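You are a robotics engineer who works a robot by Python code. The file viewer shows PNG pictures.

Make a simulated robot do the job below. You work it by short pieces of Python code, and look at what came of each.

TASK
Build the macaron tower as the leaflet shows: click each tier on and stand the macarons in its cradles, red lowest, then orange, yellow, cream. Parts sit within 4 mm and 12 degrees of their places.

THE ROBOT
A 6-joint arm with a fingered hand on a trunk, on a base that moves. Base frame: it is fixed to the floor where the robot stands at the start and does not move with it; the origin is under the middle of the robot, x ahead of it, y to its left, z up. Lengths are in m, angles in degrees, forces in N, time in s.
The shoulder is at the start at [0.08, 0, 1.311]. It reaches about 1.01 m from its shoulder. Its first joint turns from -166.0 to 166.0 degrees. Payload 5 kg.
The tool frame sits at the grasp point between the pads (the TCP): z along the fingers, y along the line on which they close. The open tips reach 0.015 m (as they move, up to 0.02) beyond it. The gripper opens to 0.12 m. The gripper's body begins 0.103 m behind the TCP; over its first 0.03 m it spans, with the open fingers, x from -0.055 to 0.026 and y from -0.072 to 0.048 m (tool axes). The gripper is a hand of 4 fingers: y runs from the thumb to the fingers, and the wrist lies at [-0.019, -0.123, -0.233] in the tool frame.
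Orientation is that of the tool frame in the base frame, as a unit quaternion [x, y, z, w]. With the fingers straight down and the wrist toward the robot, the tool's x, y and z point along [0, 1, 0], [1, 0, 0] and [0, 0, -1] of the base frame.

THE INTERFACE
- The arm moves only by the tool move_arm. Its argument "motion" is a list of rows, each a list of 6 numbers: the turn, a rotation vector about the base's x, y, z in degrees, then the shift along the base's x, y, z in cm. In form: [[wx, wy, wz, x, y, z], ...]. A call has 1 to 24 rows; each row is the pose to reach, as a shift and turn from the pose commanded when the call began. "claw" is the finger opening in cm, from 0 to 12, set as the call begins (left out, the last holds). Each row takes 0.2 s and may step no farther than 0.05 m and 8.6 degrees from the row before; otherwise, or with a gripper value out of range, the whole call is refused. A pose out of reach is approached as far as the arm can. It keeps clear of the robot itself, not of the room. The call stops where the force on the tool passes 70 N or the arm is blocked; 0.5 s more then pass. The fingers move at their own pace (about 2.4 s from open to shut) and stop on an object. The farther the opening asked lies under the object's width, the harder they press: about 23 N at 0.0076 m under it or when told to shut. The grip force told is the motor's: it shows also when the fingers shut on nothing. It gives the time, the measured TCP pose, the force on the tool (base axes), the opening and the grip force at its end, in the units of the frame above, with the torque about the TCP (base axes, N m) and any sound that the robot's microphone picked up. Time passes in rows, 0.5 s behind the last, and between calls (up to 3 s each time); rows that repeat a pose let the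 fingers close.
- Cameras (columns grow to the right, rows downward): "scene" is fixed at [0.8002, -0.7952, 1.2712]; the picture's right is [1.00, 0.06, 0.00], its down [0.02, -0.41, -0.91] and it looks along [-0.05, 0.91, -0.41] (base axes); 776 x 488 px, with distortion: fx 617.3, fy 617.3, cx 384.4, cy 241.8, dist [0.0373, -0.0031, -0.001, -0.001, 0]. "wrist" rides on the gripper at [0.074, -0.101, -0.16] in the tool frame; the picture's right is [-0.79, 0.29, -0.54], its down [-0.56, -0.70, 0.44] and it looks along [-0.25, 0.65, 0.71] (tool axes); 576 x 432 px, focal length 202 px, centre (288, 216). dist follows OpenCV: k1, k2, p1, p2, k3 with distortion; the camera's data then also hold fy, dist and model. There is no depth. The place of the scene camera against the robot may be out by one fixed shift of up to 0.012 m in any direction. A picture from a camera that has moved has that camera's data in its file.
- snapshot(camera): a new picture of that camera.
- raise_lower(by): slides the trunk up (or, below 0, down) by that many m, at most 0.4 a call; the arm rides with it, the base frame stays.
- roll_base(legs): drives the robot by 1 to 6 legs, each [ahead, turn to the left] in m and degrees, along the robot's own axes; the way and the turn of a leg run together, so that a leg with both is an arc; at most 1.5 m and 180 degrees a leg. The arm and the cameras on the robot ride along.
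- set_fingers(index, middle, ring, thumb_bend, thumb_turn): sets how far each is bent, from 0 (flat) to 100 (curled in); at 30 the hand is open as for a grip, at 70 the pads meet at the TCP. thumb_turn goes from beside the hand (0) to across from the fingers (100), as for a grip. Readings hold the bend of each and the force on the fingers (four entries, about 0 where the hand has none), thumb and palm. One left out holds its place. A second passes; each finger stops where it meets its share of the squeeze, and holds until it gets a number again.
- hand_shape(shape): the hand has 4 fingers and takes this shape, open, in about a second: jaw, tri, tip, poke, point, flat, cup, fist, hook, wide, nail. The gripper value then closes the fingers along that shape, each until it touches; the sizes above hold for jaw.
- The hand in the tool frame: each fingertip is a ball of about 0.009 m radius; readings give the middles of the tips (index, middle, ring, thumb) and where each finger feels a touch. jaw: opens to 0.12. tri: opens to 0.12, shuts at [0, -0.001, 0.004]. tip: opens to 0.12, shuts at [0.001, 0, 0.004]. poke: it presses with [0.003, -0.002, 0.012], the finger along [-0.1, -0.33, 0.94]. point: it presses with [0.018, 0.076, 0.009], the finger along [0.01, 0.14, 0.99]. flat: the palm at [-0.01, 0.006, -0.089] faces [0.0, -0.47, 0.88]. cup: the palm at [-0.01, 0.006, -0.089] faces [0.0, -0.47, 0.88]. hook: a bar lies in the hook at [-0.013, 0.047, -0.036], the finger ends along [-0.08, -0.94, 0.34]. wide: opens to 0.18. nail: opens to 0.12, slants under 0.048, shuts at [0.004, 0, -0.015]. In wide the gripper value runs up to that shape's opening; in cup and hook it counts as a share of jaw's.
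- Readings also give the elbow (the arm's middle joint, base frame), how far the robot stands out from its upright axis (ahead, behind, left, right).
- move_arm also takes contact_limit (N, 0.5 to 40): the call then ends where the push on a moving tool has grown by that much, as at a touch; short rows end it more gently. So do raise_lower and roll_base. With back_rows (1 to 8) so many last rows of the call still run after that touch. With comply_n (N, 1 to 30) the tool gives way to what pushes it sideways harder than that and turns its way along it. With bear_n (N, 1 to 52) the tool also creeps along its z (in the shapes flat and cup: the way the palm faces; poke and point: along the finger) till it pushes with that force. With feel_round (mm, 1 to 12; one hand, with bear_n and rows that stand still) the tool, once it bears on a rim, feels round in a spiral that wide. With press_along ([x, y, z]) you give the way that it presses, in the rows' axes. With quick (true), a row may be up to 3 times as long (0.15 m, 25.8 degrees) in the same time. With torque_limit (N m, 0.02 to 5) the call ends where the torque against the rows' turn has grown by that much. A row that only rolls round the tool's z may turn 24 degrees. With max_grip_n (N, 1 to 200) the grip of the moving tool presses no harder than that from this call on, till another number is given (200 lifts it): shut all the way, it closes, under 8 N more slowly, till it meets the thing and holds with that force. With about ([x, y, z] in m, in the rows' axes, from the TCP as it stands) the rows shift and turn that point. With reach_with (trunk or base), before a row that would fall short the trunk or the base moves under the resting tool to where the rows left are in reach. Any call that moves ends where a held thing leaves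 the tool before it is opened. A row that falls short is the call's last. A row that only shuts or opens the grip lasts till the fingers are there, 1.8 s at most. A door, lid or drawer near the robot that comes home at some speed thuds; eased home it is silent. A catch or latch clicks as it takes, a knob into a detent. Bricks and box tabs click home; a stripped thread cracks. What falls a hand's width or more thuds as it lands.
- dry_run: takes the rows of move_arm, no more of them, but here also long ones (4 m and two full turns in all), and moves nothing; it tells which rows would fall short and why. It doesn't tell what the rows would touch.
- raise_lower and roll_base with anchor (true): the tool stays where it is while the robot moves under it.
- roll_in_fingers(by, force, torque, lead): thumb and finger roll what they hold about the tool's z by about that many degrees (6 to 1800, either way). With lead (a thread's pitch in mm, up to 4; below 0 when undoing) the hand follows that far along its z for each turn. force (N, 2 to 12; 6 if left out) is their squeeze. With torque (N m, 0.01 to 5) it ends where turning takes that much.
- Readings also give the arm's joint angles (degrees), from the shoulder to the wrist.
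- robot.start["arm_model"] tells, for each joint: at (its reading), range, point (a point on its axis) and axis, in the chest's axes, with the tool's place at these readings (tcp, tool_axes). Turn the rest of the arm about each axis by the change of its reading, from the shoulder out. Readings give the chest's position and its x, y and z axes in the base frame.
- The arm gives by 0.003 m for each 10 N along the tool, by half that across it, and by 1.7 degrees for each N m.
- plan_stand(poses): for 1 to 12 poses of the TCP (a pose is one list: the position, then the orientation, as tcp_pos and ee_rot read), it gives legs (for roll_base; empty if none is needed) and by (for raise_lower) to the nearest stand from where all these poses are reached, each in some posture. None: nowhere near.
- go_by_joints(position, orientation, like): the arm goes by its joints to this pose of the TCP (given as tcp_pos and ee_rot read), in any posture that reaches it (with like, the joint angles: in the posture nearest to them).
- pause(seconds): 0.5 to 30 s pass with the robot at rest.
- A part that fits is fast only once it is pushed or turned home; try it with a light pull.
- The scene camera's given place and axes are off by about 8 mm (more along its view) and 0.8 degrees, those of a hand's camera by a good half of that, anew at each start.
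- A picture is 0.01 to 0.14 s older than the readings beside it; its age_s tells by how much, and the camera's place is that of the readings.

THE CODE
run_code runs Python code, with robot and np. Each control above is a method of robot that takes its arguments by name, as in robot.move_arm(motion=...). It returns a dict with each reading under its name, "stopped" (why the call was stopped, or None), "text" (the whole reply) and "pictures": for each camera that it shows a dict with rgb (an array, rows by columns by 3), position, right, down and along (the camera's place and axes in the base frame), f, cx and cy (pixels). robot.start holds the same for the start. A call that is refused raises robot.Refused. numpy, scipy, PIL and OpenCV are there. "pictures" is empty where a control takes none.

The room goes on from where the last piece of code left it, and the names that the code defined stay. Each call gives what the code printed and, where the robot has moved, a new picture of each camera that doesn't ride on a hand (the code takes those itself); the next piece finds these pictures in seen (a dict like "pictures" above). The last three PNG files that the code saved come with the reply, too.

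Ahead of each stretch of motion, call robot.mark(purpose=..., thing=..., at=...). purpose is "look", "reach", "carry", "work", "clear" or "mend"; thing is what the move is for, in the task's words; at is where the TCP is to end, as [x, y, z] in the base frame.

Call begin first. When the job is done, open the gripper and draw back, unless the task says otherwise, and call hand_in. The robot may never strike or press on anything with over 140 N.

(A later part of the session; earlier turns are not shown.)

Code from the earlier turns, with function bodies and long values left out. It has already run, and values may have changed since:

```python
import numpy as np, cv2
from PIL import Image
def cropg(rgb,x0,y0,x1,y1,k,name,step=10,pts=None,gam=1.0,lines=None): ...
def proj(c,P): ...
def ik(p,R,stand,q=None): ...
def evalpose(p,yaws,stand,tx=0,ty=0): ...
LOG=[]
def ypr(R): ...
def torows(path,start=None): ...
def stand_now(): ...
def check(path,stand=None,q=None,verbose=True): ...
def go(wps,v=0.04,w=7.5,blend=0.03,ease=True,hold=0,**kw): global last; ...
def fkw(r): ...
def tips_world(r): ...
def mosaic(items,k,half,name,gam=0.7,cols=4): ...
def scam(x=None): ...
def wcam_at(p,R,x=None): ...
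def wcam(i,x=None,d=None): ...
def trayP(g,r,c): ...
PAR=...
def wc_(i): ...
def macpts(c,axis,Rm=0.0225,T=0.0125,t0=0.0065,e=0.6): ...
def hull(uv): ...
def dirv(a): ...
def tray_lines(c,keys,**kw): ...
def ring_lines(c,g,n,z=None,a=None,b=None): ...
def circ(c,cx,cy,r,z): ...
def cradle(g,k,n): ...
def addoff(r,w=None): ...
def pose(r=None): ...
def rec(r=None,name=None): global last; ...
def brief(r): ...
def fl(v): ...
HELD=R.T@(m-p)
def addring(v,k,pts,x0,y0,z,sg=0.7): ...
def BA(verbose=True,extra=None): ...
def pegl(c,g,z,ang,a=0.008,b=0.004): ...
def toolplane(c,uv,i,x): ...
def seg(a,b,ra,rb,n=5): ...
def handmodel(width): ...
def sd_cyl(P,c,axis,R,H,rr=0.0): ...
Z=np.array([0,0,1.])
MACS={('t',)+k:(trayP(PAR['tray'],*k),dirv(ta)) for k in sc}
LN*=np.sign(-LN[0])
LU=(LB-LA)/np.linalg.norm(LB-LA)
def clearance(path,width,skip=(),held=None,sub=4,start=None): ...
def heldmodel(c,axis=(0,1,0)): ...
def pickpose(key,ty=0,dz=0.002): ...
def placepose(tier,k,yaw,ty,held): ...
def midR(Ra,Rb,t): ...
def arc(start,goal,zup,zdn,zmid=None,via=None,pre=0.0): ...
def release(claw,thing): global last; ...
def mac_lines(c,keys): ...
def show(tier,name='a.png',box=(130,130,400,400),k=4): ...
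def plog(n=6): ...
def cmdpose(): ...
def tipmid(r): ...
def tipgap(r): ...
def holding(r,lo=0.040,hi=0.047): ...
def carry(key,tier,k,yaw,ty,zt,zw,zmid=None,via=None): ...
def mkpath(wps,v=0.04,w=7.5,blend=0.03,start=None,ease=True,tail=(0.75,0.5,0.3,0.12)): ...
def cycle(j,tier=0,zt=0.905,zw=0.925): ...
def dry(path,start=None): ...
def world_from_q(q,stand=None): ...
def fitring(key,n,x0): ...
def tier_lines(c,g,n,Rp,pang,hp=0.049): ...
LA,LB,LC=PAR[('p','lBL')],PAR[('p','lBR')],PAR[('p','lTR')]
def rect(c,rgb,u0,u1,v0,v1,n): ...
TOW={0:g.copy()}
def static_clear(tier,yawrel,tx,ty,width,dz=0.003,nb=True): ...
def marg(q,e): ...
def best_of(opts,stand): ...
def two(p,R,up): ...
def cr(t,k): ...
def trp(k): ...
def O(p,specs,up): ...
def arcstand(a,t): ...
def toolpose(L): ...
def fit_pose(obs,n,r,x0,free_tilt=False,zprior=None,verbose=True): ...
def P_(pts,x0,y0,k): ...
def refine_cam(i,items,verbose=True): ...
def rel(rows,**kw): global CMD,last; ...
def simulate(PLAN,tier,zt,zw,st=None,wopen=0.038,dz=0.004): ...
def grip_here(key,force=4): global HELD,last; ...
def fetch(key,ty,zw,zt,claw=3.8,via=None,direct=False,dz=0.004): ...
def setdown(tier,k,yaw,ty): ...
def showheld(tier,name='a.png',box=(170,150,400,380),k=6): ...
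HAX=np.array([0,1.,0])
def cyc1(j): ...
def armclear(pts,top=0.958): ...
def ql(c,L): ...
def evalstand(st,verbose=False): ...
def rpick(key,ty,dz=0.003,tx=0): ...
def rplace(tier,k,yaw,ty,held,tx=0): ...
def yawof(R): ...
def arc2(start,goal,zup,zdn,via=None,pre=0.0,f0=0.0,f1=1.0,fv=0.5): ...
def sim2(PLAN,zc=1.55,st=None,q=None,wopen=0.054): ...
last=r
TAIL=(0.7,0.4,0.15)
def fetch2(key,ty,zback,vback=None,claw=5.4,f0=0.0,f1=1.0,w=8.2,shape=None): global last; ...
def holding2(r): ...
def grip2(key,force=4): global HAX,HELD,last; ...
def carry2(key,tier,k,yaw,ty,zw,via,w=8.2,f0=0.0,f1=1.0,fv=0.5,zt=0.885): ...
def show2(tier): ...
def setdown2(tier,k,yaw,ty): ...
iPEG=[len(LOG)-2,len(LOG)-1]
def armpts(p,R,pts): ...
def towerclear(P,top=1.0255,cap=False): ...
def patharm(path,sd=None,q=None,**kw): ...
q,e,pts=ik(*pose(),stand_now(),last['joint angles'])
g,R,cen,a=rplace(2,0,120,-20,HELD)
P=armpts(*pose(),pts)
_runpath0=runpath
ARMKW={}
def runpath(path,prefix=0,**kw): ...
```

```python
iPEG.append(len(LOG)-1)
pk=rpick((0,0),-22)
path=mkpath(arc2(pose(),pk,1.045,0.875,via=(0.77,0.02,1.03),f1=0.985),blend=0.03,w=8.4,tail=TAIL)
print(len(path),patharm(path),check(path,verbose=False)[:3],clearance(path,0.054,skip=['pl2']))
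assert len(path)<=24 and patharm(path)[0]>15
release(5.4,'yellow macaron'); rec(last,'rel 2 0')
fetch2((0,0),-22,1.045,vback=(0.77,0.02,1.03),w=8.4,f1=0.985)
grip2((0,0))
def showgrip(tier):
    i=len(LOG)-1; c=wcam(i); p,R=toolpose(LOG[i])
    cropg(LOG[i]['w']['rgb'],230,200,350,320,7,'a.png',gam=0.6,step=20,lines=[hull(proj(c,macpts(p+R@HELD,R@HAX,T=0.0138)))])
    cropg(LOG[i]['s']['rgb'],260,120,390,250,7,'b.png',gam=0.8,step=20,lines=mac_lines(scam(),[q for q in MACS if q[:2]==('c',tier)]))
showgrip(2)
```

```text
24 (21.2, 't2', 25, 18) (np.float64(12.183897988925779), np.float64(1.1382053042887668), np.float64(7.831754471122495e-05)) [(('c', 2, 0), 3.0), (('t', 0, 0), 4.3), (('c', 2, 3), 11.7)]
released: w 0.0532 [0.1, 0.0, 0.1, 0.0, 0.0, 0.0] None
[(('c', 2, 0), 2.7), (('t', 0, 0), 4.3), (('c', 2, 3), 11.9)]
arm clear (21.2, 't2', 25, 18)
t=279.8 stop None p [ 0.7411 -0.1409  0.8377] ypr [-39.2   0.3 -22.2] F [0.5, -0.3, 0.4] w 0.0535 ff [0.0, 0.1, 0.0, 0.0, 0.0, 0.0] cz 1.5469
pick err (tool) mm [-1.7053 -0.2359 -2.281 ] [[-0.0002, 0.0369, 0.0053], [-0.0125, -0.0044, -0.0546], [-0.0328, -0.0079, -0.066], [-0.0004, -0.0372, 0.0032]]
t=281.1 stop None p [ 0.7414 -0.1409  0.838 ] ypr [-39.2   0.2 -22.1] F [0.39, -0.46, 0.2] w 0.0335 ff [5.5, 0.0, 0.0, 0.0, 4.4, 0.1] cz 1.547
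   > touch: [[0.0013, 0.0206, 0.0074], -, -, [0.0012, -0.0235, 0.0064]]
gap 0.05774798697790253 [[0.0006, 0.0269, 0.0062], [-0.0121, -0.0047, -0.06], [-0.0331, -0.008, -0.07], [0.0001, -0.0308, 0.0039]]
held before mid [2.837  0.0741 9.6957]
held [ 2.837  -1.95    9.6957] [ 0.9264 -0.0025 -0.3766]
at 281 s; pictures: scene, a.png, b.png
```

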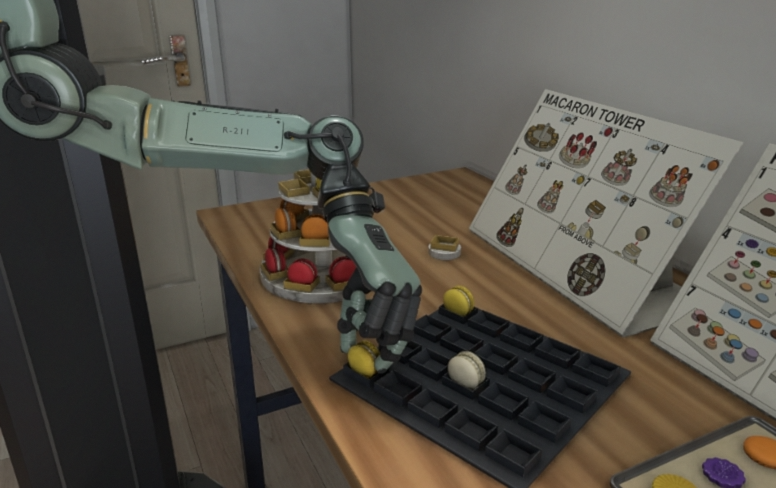

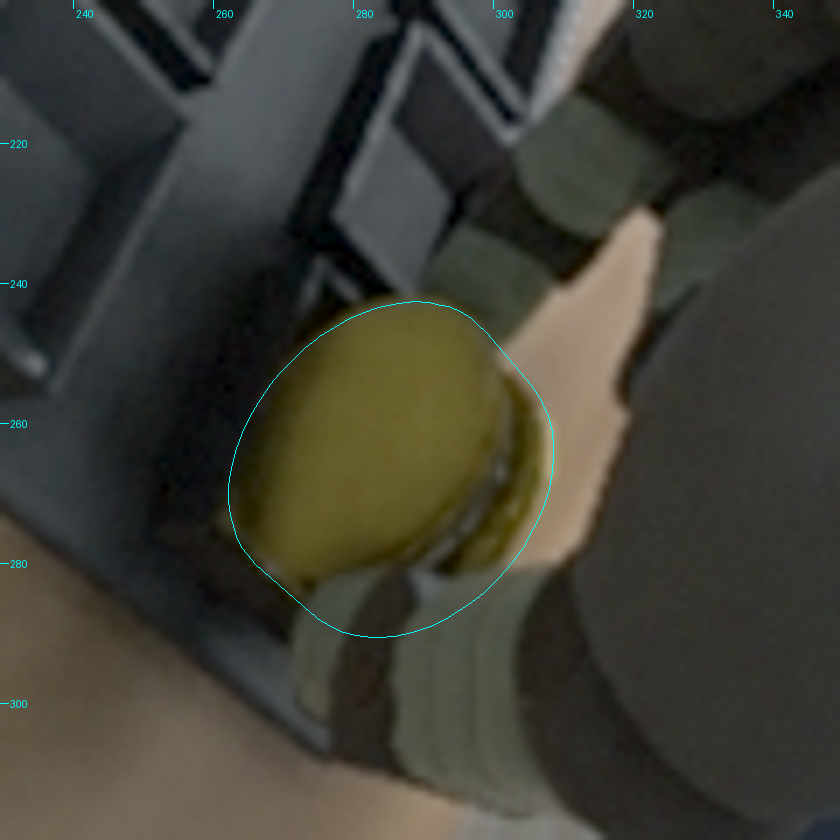

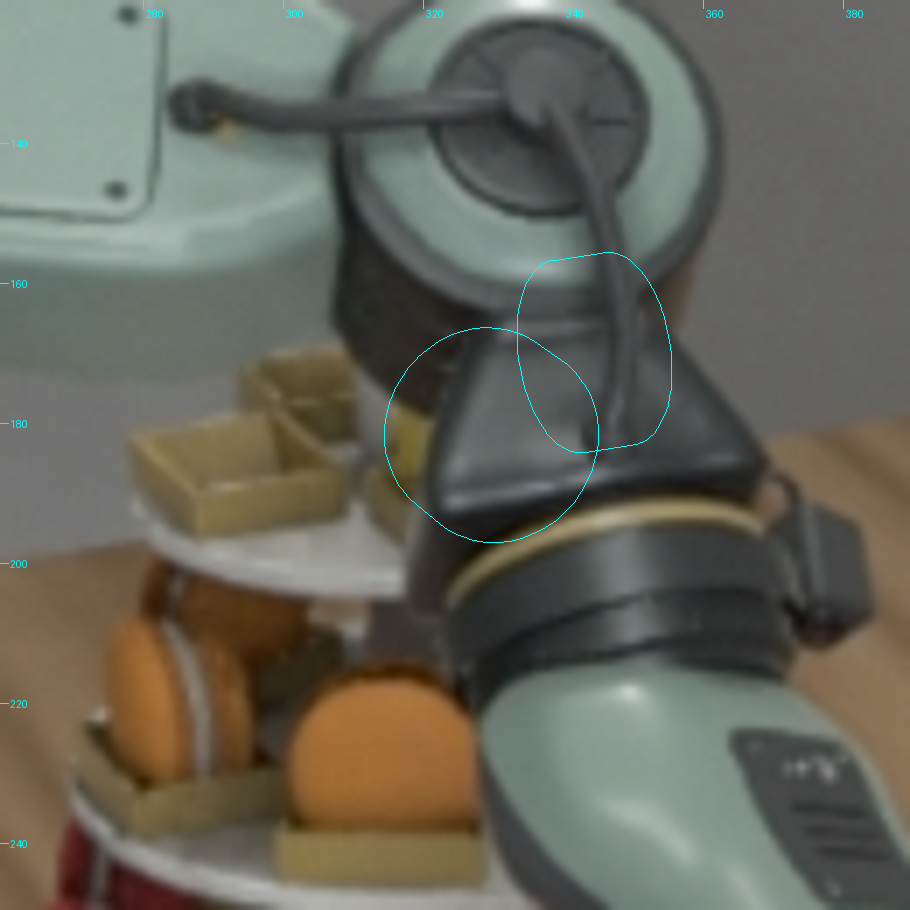

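```python
g,R,cen,a=rplace(2,2,120,-22,HELD)
best=None
for via in [(0.64,0.0,1.03),(0.68,-0.03,1.02),(0.66,-0.04,1.02)]:
    path=mkpath(arc2(pose(),(g,R),0.885,1.04,via=via,pre=0.017),blend=0.03,w=8.4,tail=TAIL)
    c=patharm(path); m=check(path,verbose=False); d=dry(path[:24]).get('would fall short')
    print(via,len(path),c,np.round(m[:3],4),clearance(path,0.04,held=heldmodel(HELD,HAX)),d)
    if not d and len(path)<=24 and (best is None or c[0]>best[0]): best=(c[0],via)
assert best and best[0]>15
carry2((0,0),2,2,120,-22,1.04,best[1],w=8.4)
show2(2)
```

```text
(0.64, 0.0, 1.03) 24 (20.7, 't2', 25, 3) [11.7368  1.1382  0.0001] [('pl2', 5.0), ('post2', 17.3), (('c', 2, 3), 18.9)] None
(0.68, -0.03, 1.02) 24 (26.2, 't2', 25, 3) [11.7033  1.1382  0.0001] [('pl2', 5.0), ('post2', 17.3), (('c', 2, 3), 18.9)] None
(0.66, -0.04, 1.02) 24 (26.9, 't2', 25, 3) [11.6674  1.1382  0.0001] [('pl2', 5.0), ('post2', 17.3), (('c', 2, 3), 18.9)] None
24 [('pl2', 5.0), ('post2', 17.3), (('c', 2, 3), 18.9)]
arm clear (26.9, 't2', 25, 3)
t=286.3 stop None p [0.6046 0.129  1.0038] ypr [120.2   0.  -22. ] F [0.3, -0.8, -0.2] w 0.0341 ff [4.5, 0.1, 0.1, 0.1, 4.4, 0.0] cz 1.5469
   > touch: [[0.0011, 0.0188, 0.0076], -, -, [0.0019, -0.023, 0.006]]
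gap 0.056613867559106044
over err mm [ 0.8818 -0.4378 16.8171]
at 286 s; pictures: scene, a.png, b.png
```

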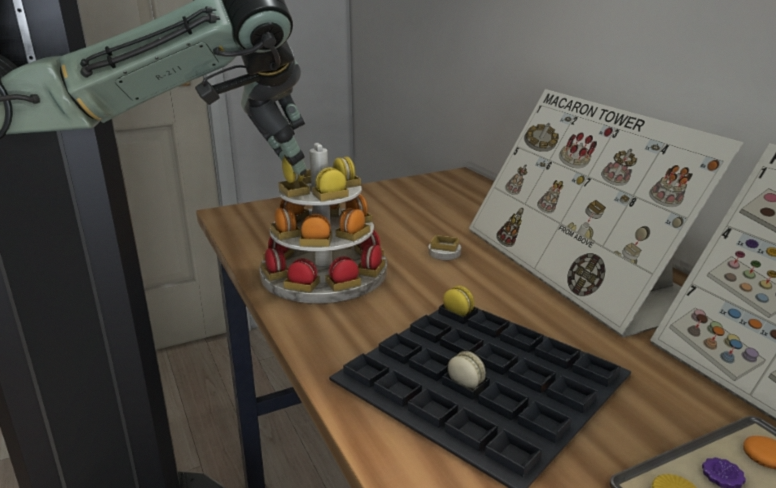

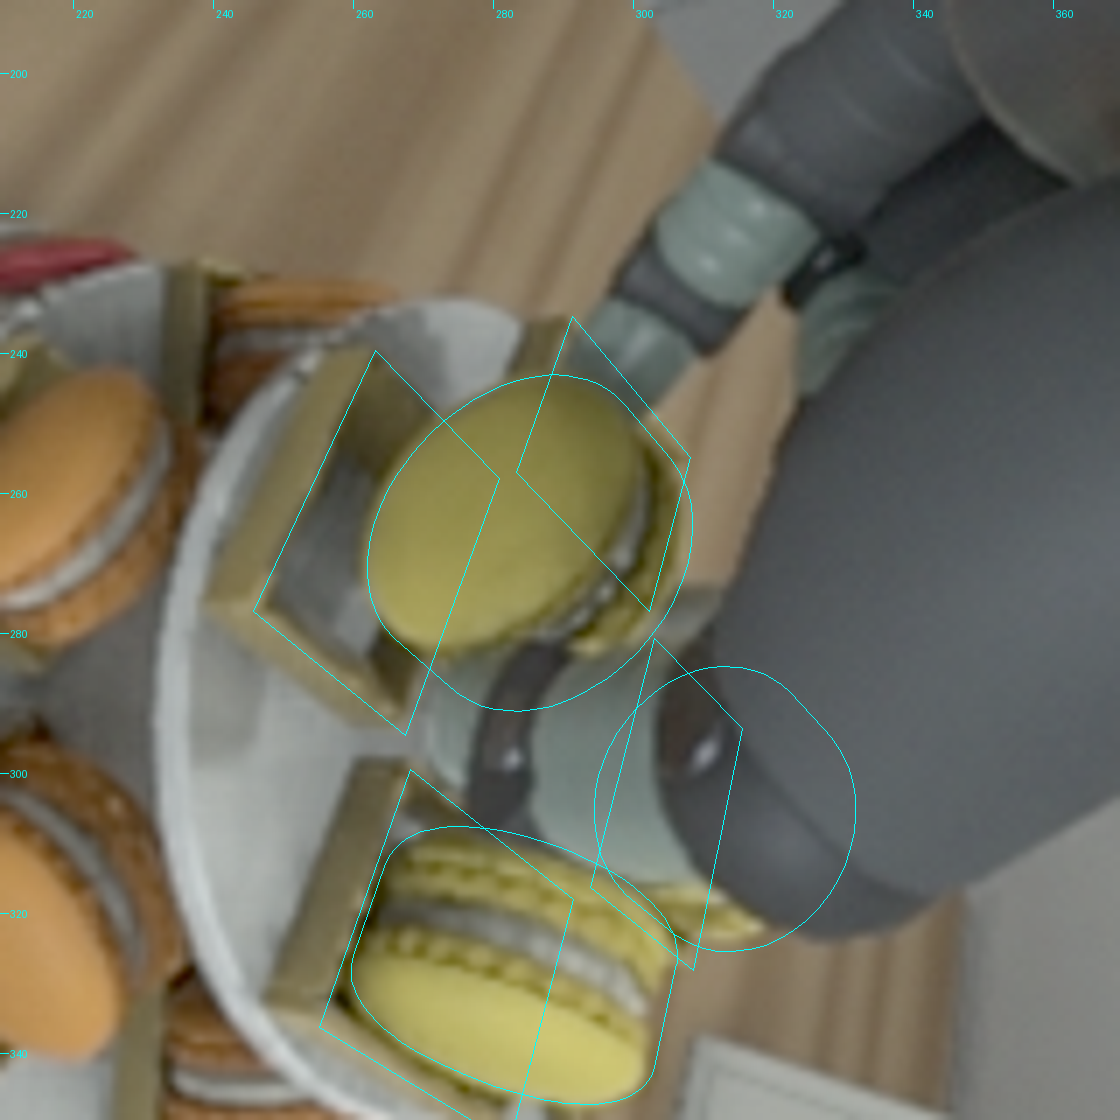

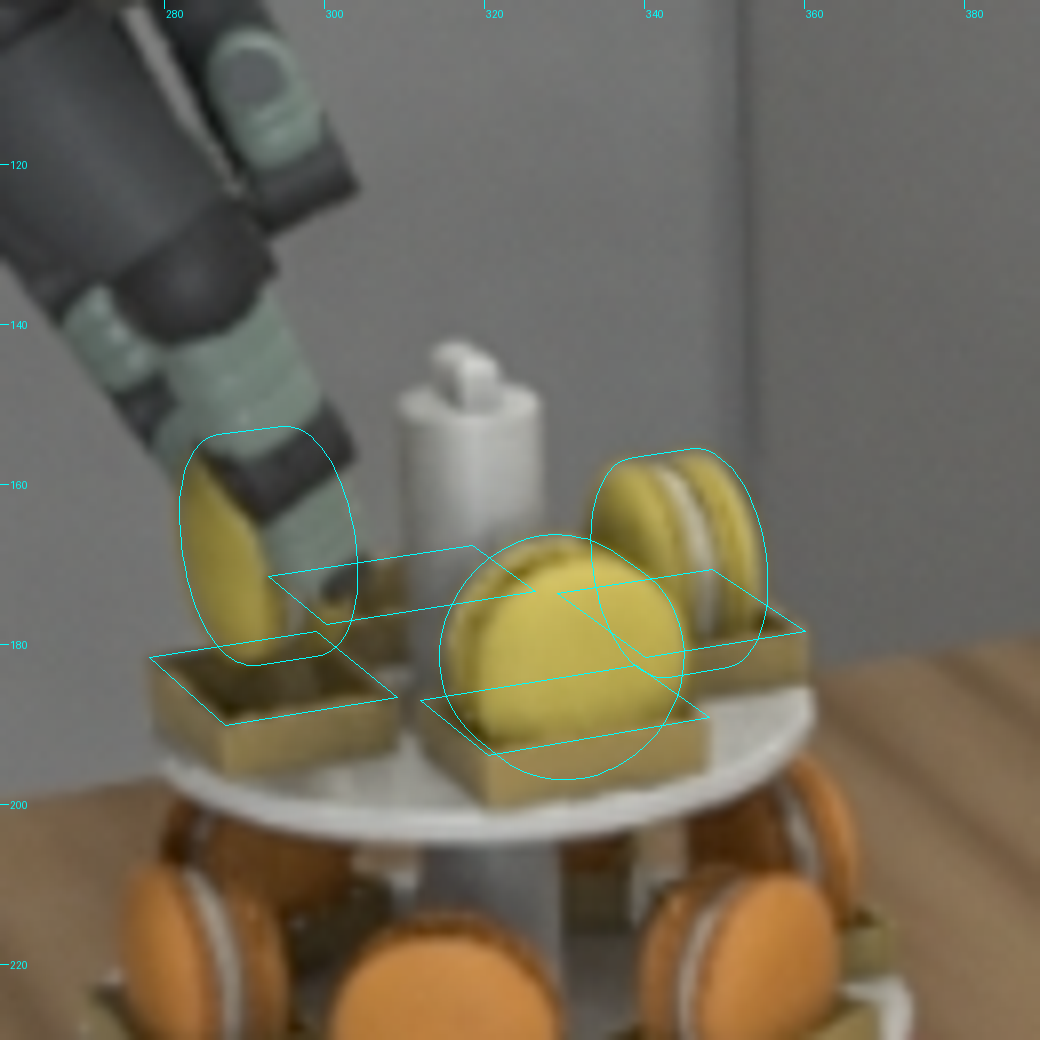

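```python
e=setdown2(2,2,120,-22); show2(2)
pk=rpick((3,0),-15)
for via,f1 in [((0.70,0.0,1.06),0.985),((0.74,0.0,1.05),0.985),((0.76,-0.01,1.05),0.97)]:
    path=mkpath(arc2(pose(),pk,1.045,0.875,via=via,f1=f1),blend=0.03,w=8.4,tail=TAIL)
    print(via,len(path),patharm(path),np.round(check(path,verbose=False)[:3],4),clearance(path,0.054,skip=['pl2']),dry(path[:24]).get('would fall short'))
```

```text
arm clear (49.2, 'post', 30, 4)
t=288.1 stop stopped in row 5: the force on the tool changed by as much as was asked; the commanded pose now lies on the row's line, as far along as the tool got p [0.6042 0.1287 0.9866] ypr [120.6   0.1 -22. ] F [0.2, -0.6, -0.7] w 0.0341 ff [4.9, 0.0, 0.0, 0.1, 4.5, 0.0] cz 1.5469
   > touch: [[0.0015, 0.02, 0.0061], -, -, [0.0021, -0.0224, 0.0063]]
   > stopped in row 5: the force on the tool changed by as much as was asked; the commanded pose now lies on the row's line, as far along as the tool got
set err mm [ 0.7652 -1.2248 -0.4147]
(0.7, 0.0, 1.06) 24 (34.7, 't2', 19, 23) [9.905  1.1381 0.0001] [(('t', 3, 0), 4.3), (('c', 2, 2), 4.8), (('c', 2, 3), 12.7)] None
(0.74, 0.0, 1.05) 24 (34.7, 't2', 19, 23) [10.0563  1.1381  0.0001] [(('t', 3, 0), 4.3), (('c', 2, 2), 4.8), ('peg2', 12.5)] None
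(0.76, -0.01, 1.05) 24 (34.7, 't2', 19, 23) [9.9884 1.1381 0.0001] [(('t', 3, 0), 4.3), (('c', 2, 2), 4.7), ('peg2', 12.1)] None
at 288 s; pictures: scene, a.png, b.png
```

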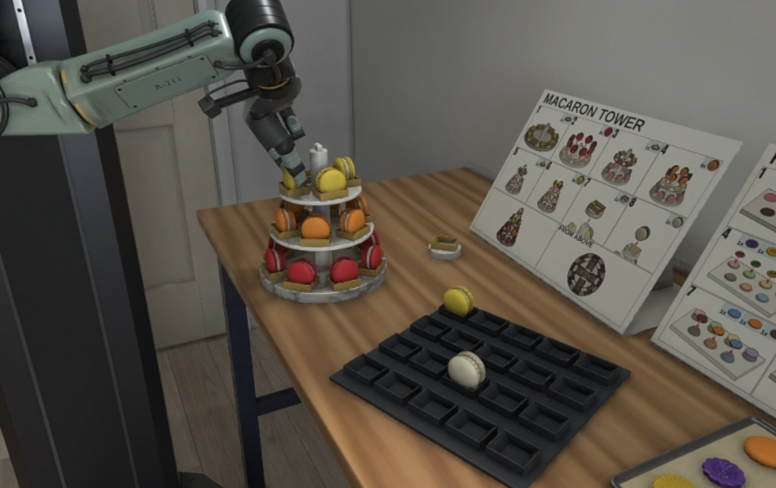

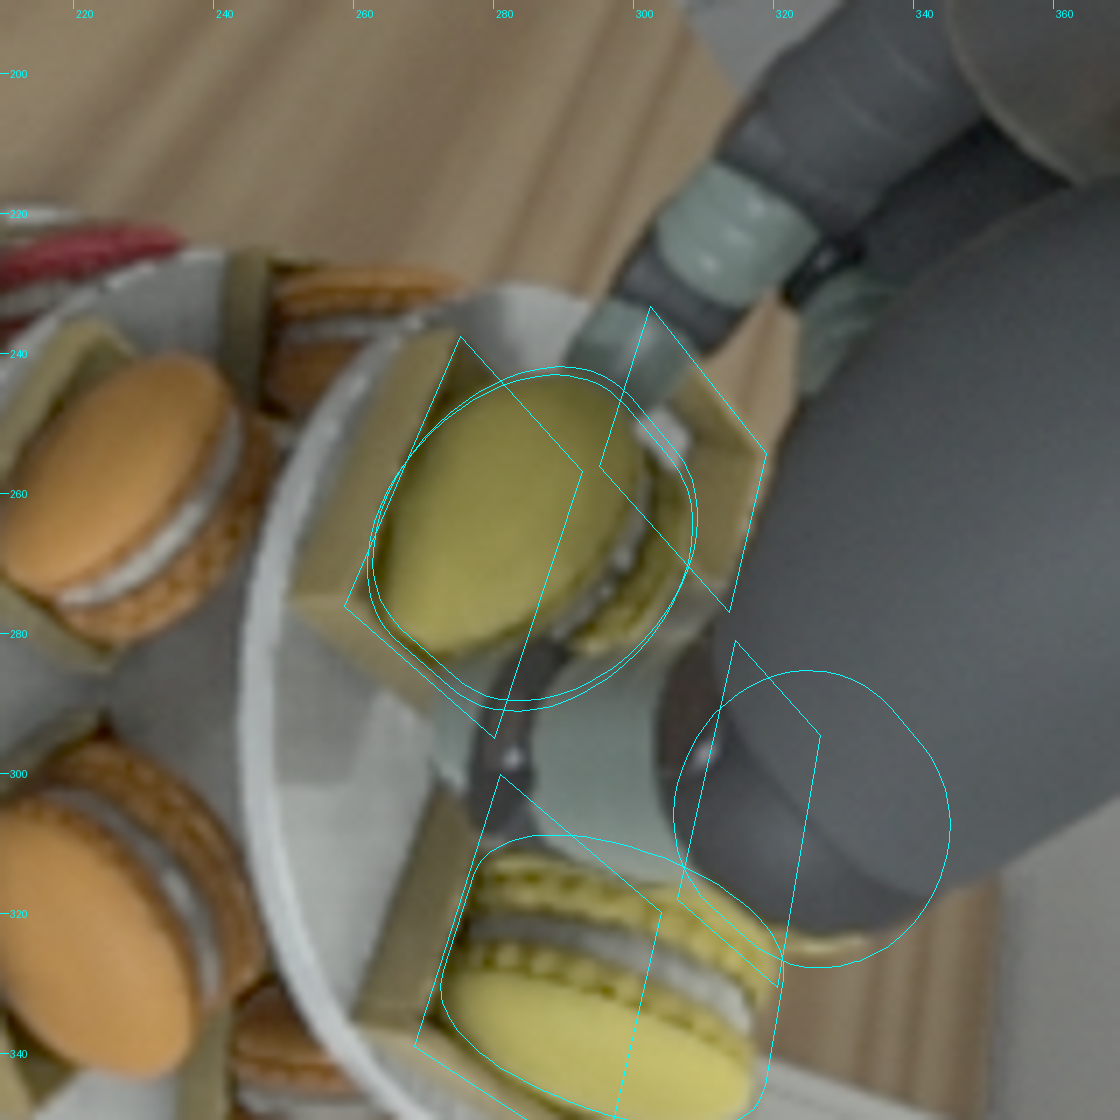

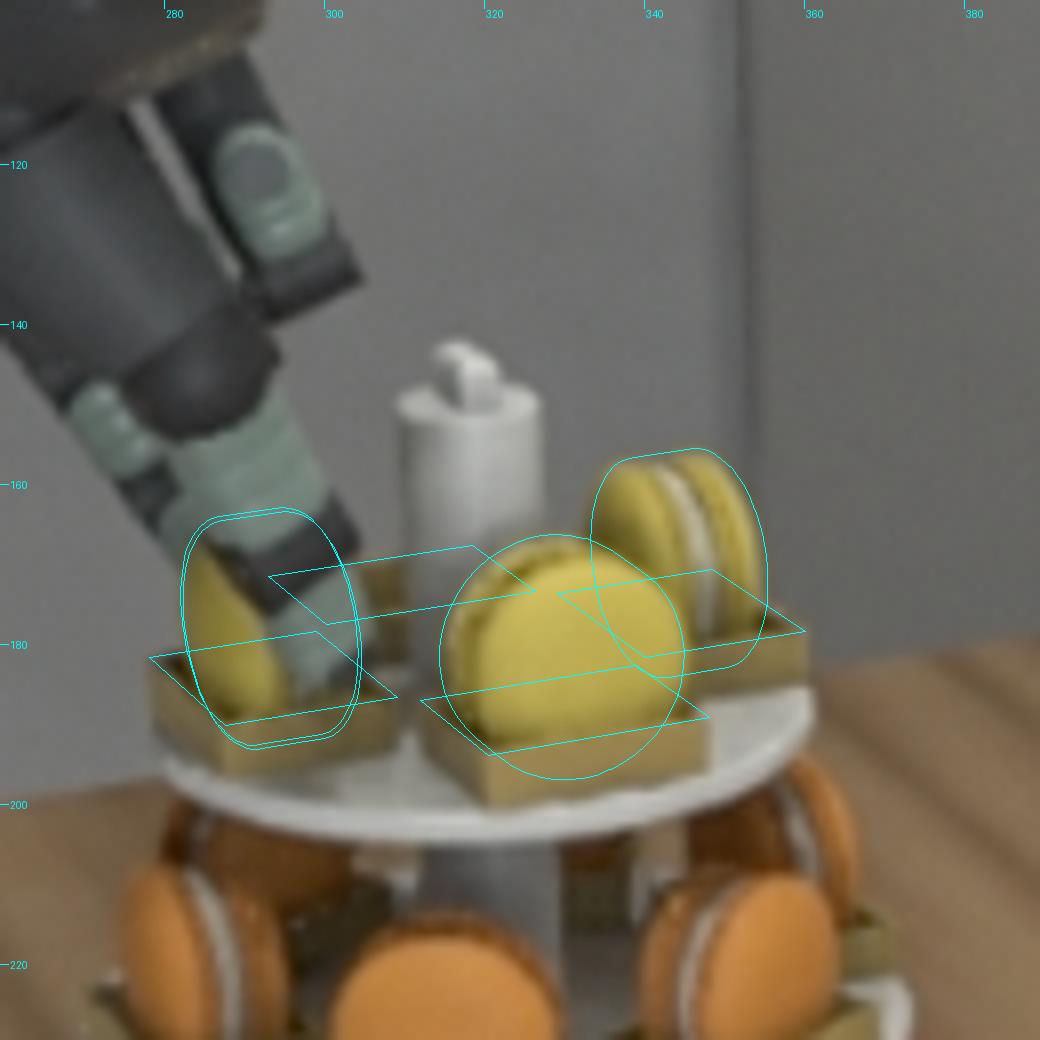

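```python
release(5.4,'yellow macaron'); rec(last,'rel 2 2')
fetch2((3,0),-15,1.045,vback=(0.69,-0.005,1.06),w=8.4,f1=0.985)
grip2((3,0)); showgrip(2)
g,R,cen,a=rplace(2,1,30,-15,HELD)
for via,zw in [((0.76,0.16,1.06),1.07),((0.76,0.22,1.05),1.06),((0.74,0.24,1.05),1.05)]:
    path=mkpath(arc2(pose(),(g,R),0.90,zw,via=via,pre=0.017),blend=0.03,w=7.5)
    print(via,len(path),patharm(path),np.round(check(path,verbose=False)[:3],4),clearance(path,0.04,held=heldmodel(HELD,HAX),skip=['pl2']),clearance(path[:-5],0.04,held=heldmodel(HELD,HAX)),dry(path[:24]).get('would fall short'))
```

```text
released: w 0.0551 [0.0, 0.0, 0.0, 0.0, 0.0, 0.1] None
[(('t', 3, 0), 4.3), (('c', 2, 2), 4.6), (('c', 2, 3), 12.7)]
arm clear (34.7, 't2', 19, 23)
t=295.0 stop None p [0.8671 0.0155 0.836 ] ypr [-39.5  -0.1 -15.2] F [0.2, -1.1, 0.9] w 0.0551 ff [0.0, 0.0, 0.1, 0.0, 0.1, 0.0] cz 1.5469
pick err (tool) mm [ 1.8459 -1.108  -1.3915] [[0.0002, 0.0358, 0.0054], [-0.0111, -0.0037, -0.056], [-0.0331, -0.0084, -0.0658], [0.0, -0.0383, 0.0034]]
t=296.5 stop None p [0.8657 0.0148 0.8354] ypr [-39.5  -0.1 -15.2] F [0.04, 0.24, -0.09] w 0.0408 ff [3.7, 0.0, 0.0, 0.0, 3.6, 0.0] cz 1.5469
   > touch: [[0.0014, 0.021, 0.0045], -, -, [0.0016, -0.021, 0.0044]]
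gap 0.05884802460575886 [[0.0009, 0.0295, 0.0056], [-0.0106, -0.0044, -0.0609], [-0.0326, -0.0081, -0.0705], [0.0, -0.0293, 0.0034]]
held before mid [0.1561 1.6859 7.6266]
held [0.1561 0.1    7.6266] [ 0.9651 -0.0065 -0.2618]
(0.76, 0.16, 1.06) 17 (47.0, 't2', 19, 0) [18.7933  1.1381  0.0001] [('post2', 16.2), (('c', 2, 2), 18.3), (('c', 2, 0), 18.5)] [('peg2', 19.5), ('post2', 22.9), (('c', 2, 0), 35.7)] None
(0.76, 0.22, 1.05) 18 (46.6, 't2', 19, 0) [19.2828  1.1381  0.0001] [('post2', 16.4), (('c', 2, 2), 18.3), (('c', 2, 0), 18.5)] [('post2', 23.7), ('peg2', 25.2), (('c', 2, 0), 30.1)] None
(0.74, 0.24, 1.05) 18 (47.0, 't2', 19, 0) [17.5153  1.1381  0.    ] [('post2', 16.7), (('c', 2, 2), 18.3), (('c', 2, 0), 18.5)] [('post2', 27.2), (('c', 2, 0), 29.8), ('peg2', 29.9)] None
at 296 s; pictures: scene, a.png, b.png
```

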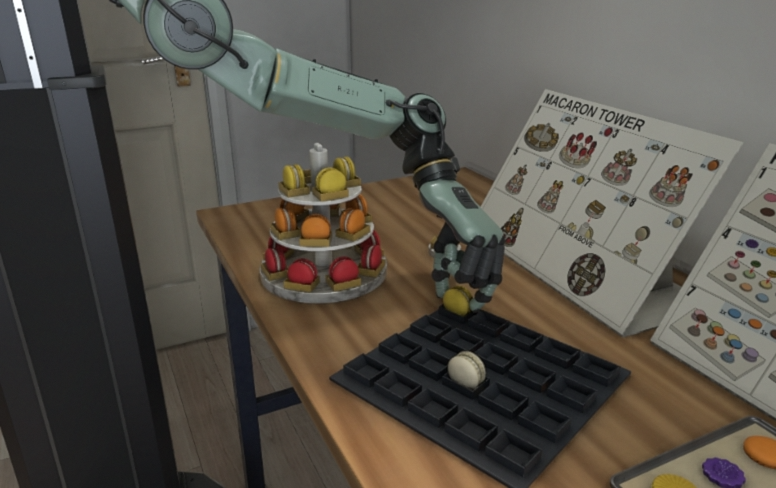

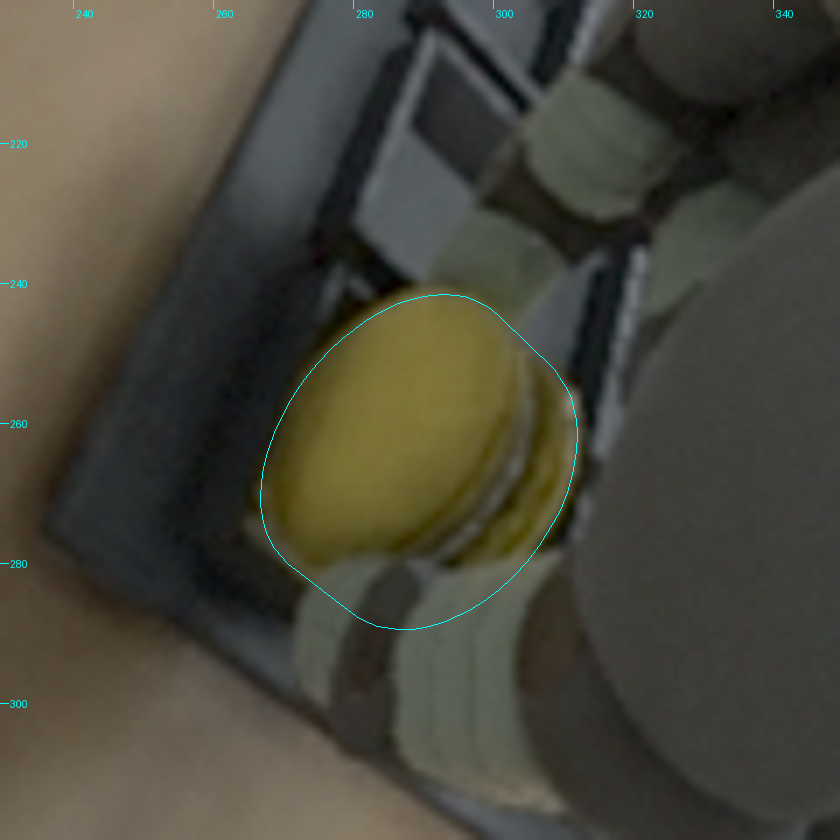

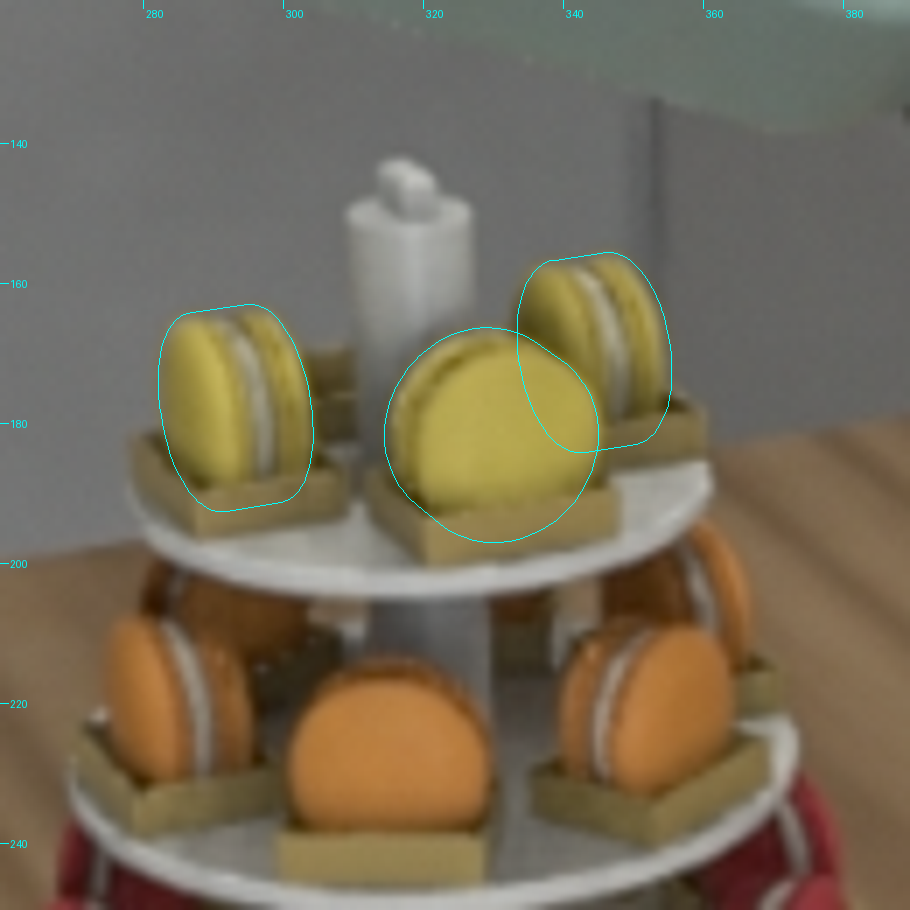

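```python
iCAPV=[len(LOG)-1]
carry2((3,0),2,1,30,-15,1.06,(0.76,0.22,1.05),w=7.5,zt=0.90)
show2(2)
```

```text
18 [('pl2', 5.0), ('post2', 16.4), (('c', 2, 2), 18.3)]
arm clear (46.6, 't2', 19, 0)
t=300.4 stop None p [0.6186 0.1903 1.0015] ypr [ 30.3  -0.  -15. ] F [0.0, 0.3, -0.4] w 0.0408 ff [3.7, 0.1, 0.1, 0.0, 3.6, 0.0] cz 1.5469
   > touch: [[0.0006, 0.0214, 0.005], -, -, [0.0015, -0.0206, 0.0041]]
gap 0.05810550748423079
over err mm [-1.6527  0.3199 17.0747]
at 300 s; pictures: scene, a.png, b.png
```

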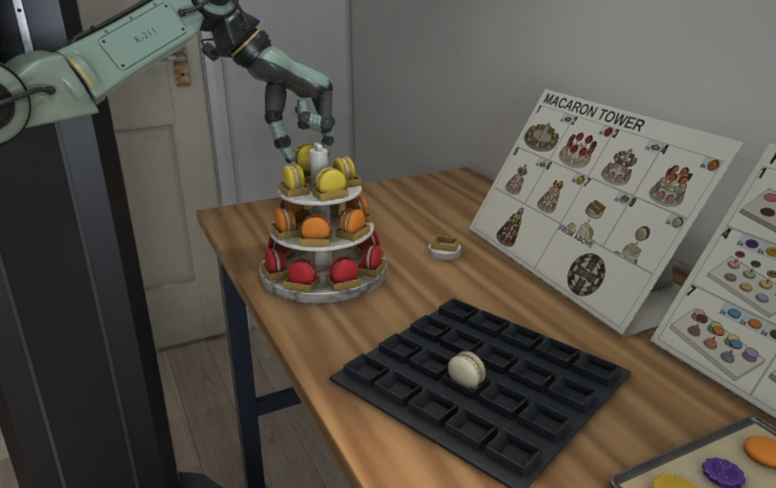

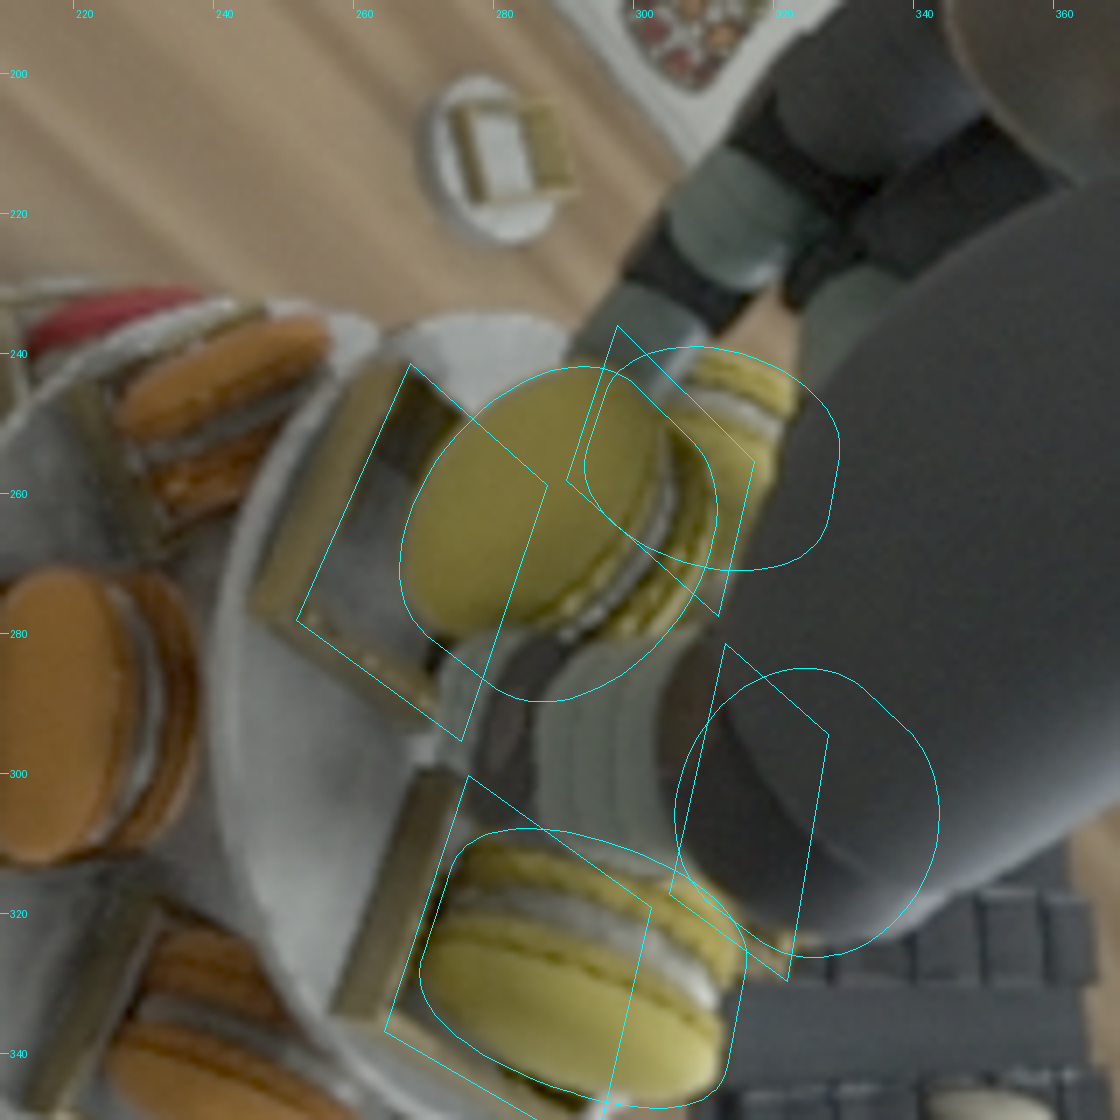

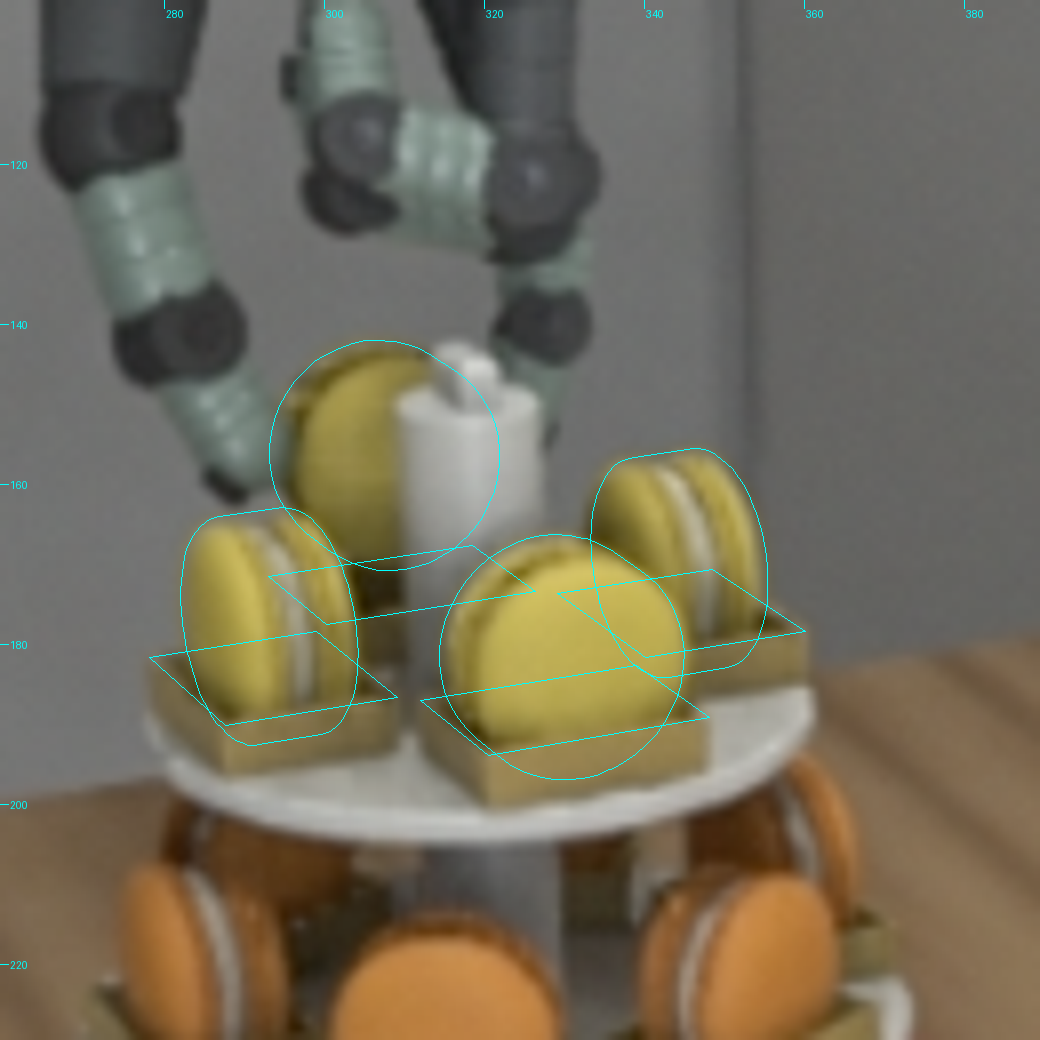

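```python
iCAPV.append(len(LOG)-1)
e=setdown2(2,1,30,-15); show2(2); iCAPV.append(len(LOG)-1)
```

```text
arm clear (42.1, 'post', 30, 4)
t=302.4 stop stopped in row 5: the force on the tool changed by as much as was asked; the commanded pose now lies on the row's line, as far along as the tool got p [0.6204 0.1903 0.9831] ypr [ 30.4  -0.  -15.1] F [0.4, -1.0, 0.4] w 0.041 ff [3.8, 0.0, 0.0, 0.0, 4.0, 0.0] cz 1.5469
   > touch: [[-0.0003, 0.0222, 0.0039], -, -, [-0.0005, -0.0211, 0.0032]]
   > stopped in row 5: the force on the tool changed by as much as was asked; the commanded pose now lies on the row's line, as far along as the tool got
set err mm [-0.0998  0.1544 -1.2424]
at 302 s; pictures: scene, a.png, b.png
```

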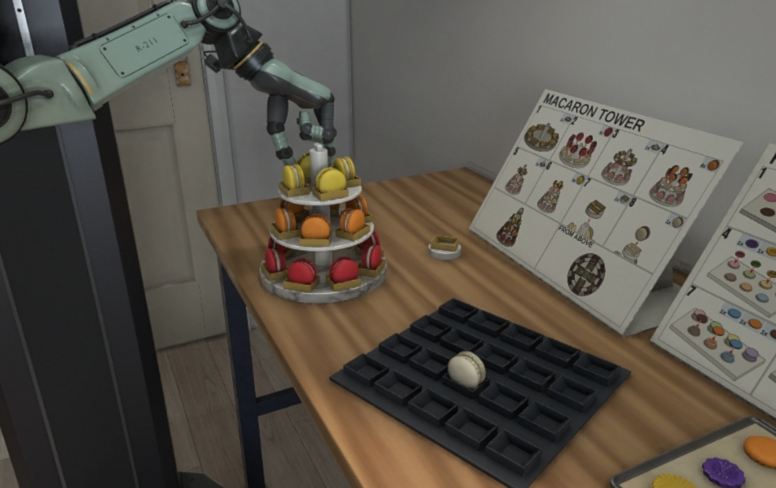

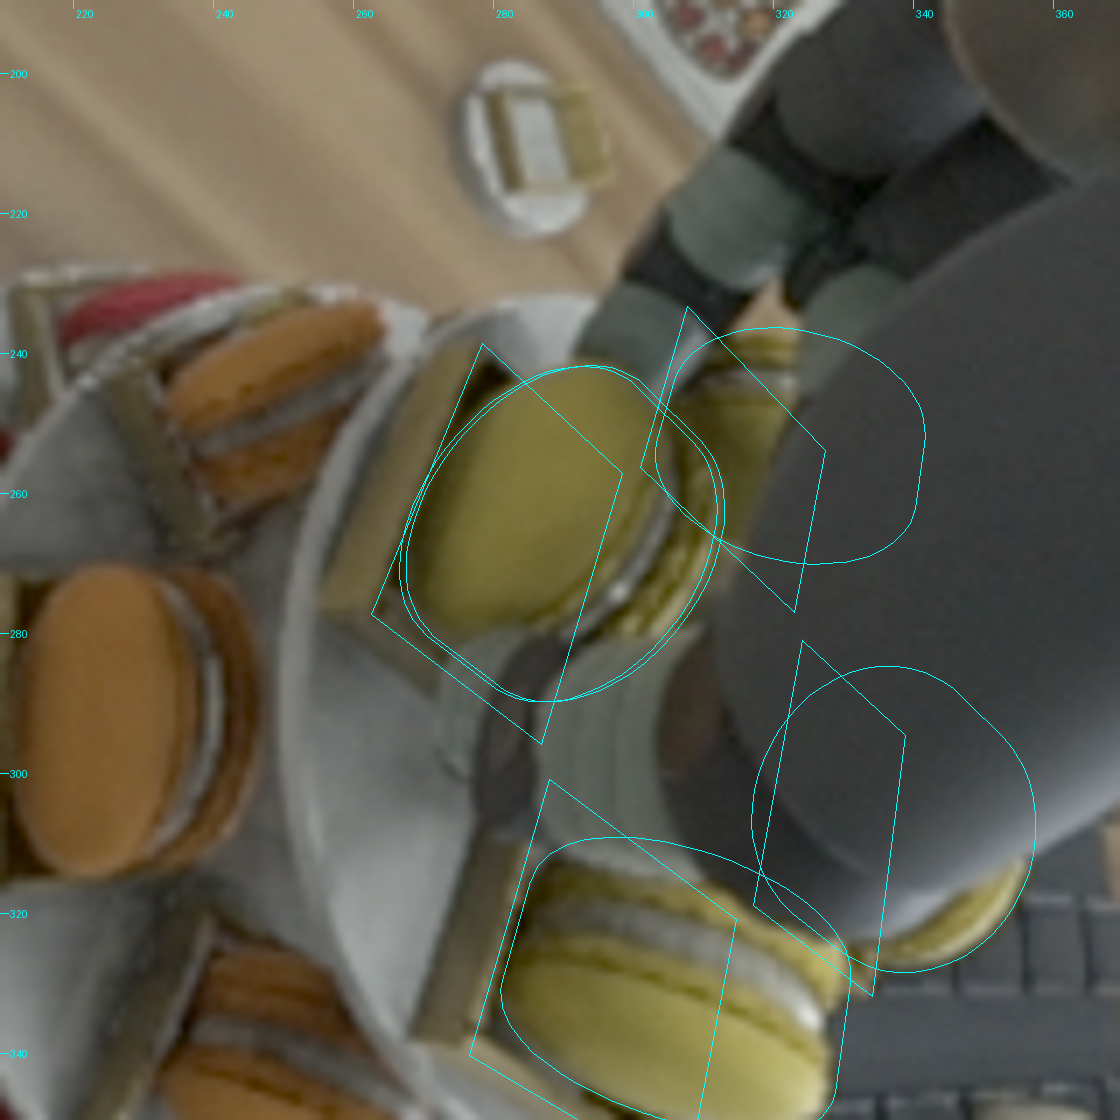

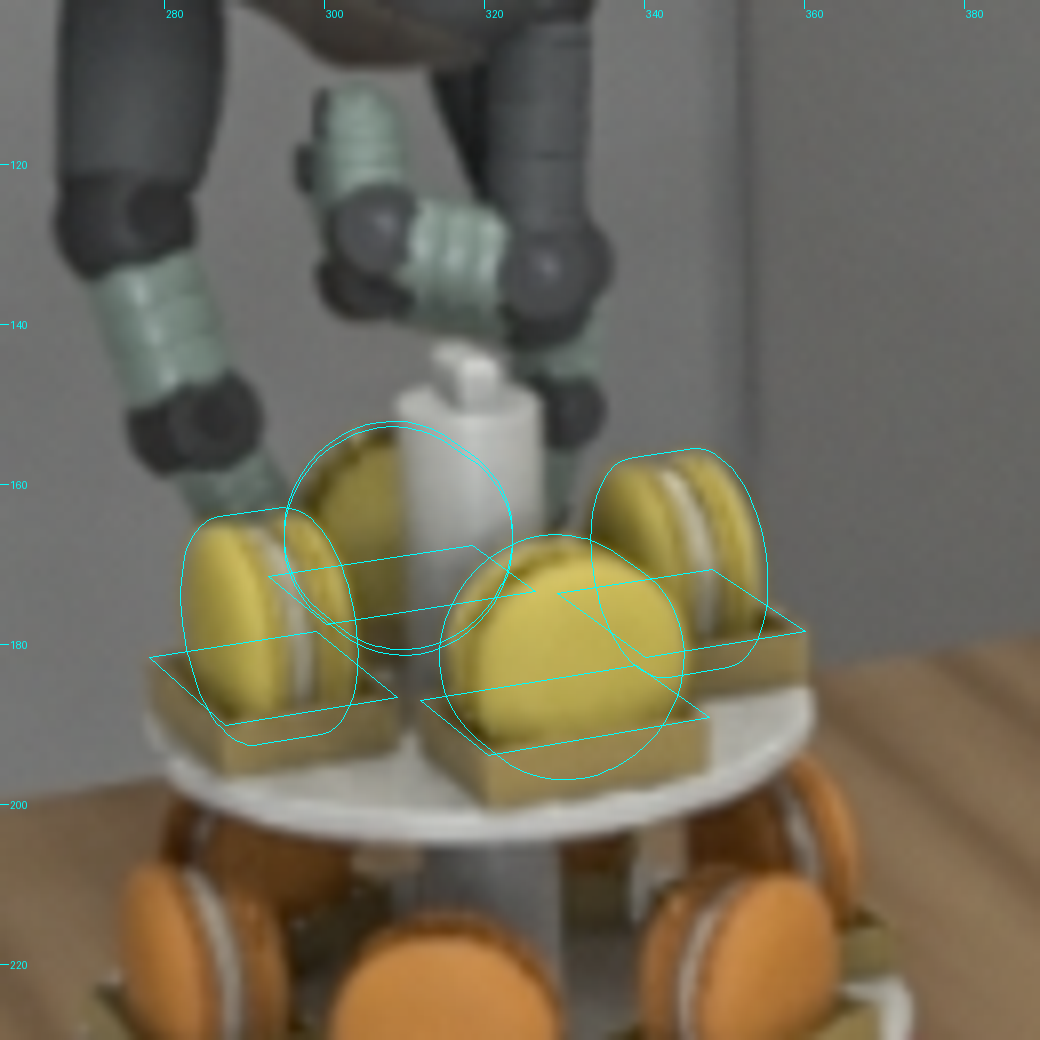

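```python
print(iPEG,iCAPV,[LOG[i]['name'] for i in iPEG+iCAPV])
g=TOW[2]; ims=[]
for n,i in enumerate(iPEG):
    c=wcam(i); u=proj(c,np.array([[g[0],g[1],1.02]]))[0]; x0,y0=int(u[0])-28,int(u[1])-28
    cropg(LOG[i]['w']['rgb'],x0,y0,x0+56,y0+56,10,'t.png',gam=1.0,step=0,lines=[circ(c,g[0],g[1],0.0137,1.0185),pegl(c,g,1.0185,120.4),pegl(c,g,1.0255,120.4)])
    ims.append(np.array(Image.open('t.png')))
Image.fromarray(np.vstack([np.hstack(ims[:2]),np.hstack(ims[2:4])])).save('a.png')
gc=PAR['ring3']; ims=[]; BOX=[]
for i in [iCAPV[0],iPEG[2],iCAPV[1],'s']:
    c=scam() if i=='s' else wcam(i); rgb=LOG[-1]['s']['rgb'] if i=='s' else LOG[i]['w']['rgb']
    u=proj(c,np.array([[gc[0],gc[1],0.815]]))[0]; print(i,u); x0,y0=int(u[0])-25,int(u[1])-25; BOX.append((x0,y0))
    cropg(rgb,x0,y0,x0+50,y0+50,12,'t.png',gam=0.8,step=0,lines=ring_lines(c,gc,1)+[circ(c,gc[0],gc[1],0.030,0.8144),circ(c,gc[0],gc[1],0.030,0.8024)])
    ims.append(np.array(Image.open('t.png')))
Image.fromarray(np.vstack([np.hstack(ims[:2]),np.hstack(ims[2:4])])).save('b.png')
```

```text
[88, 89, 93, 94] [102, 103, 104] ['over 2 3', 'set 2 3', 'over 2 0', 'set 2 0', 'grip', 'over 2 1', 'set 2 1']
102 [-454.5678  466.3983]
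93 [263.7728 342.6285]
103 [281.4063 212.5925]
s [444.0407 245.7818]
at 302 s; pictures: a.png, t.png, b.png
```

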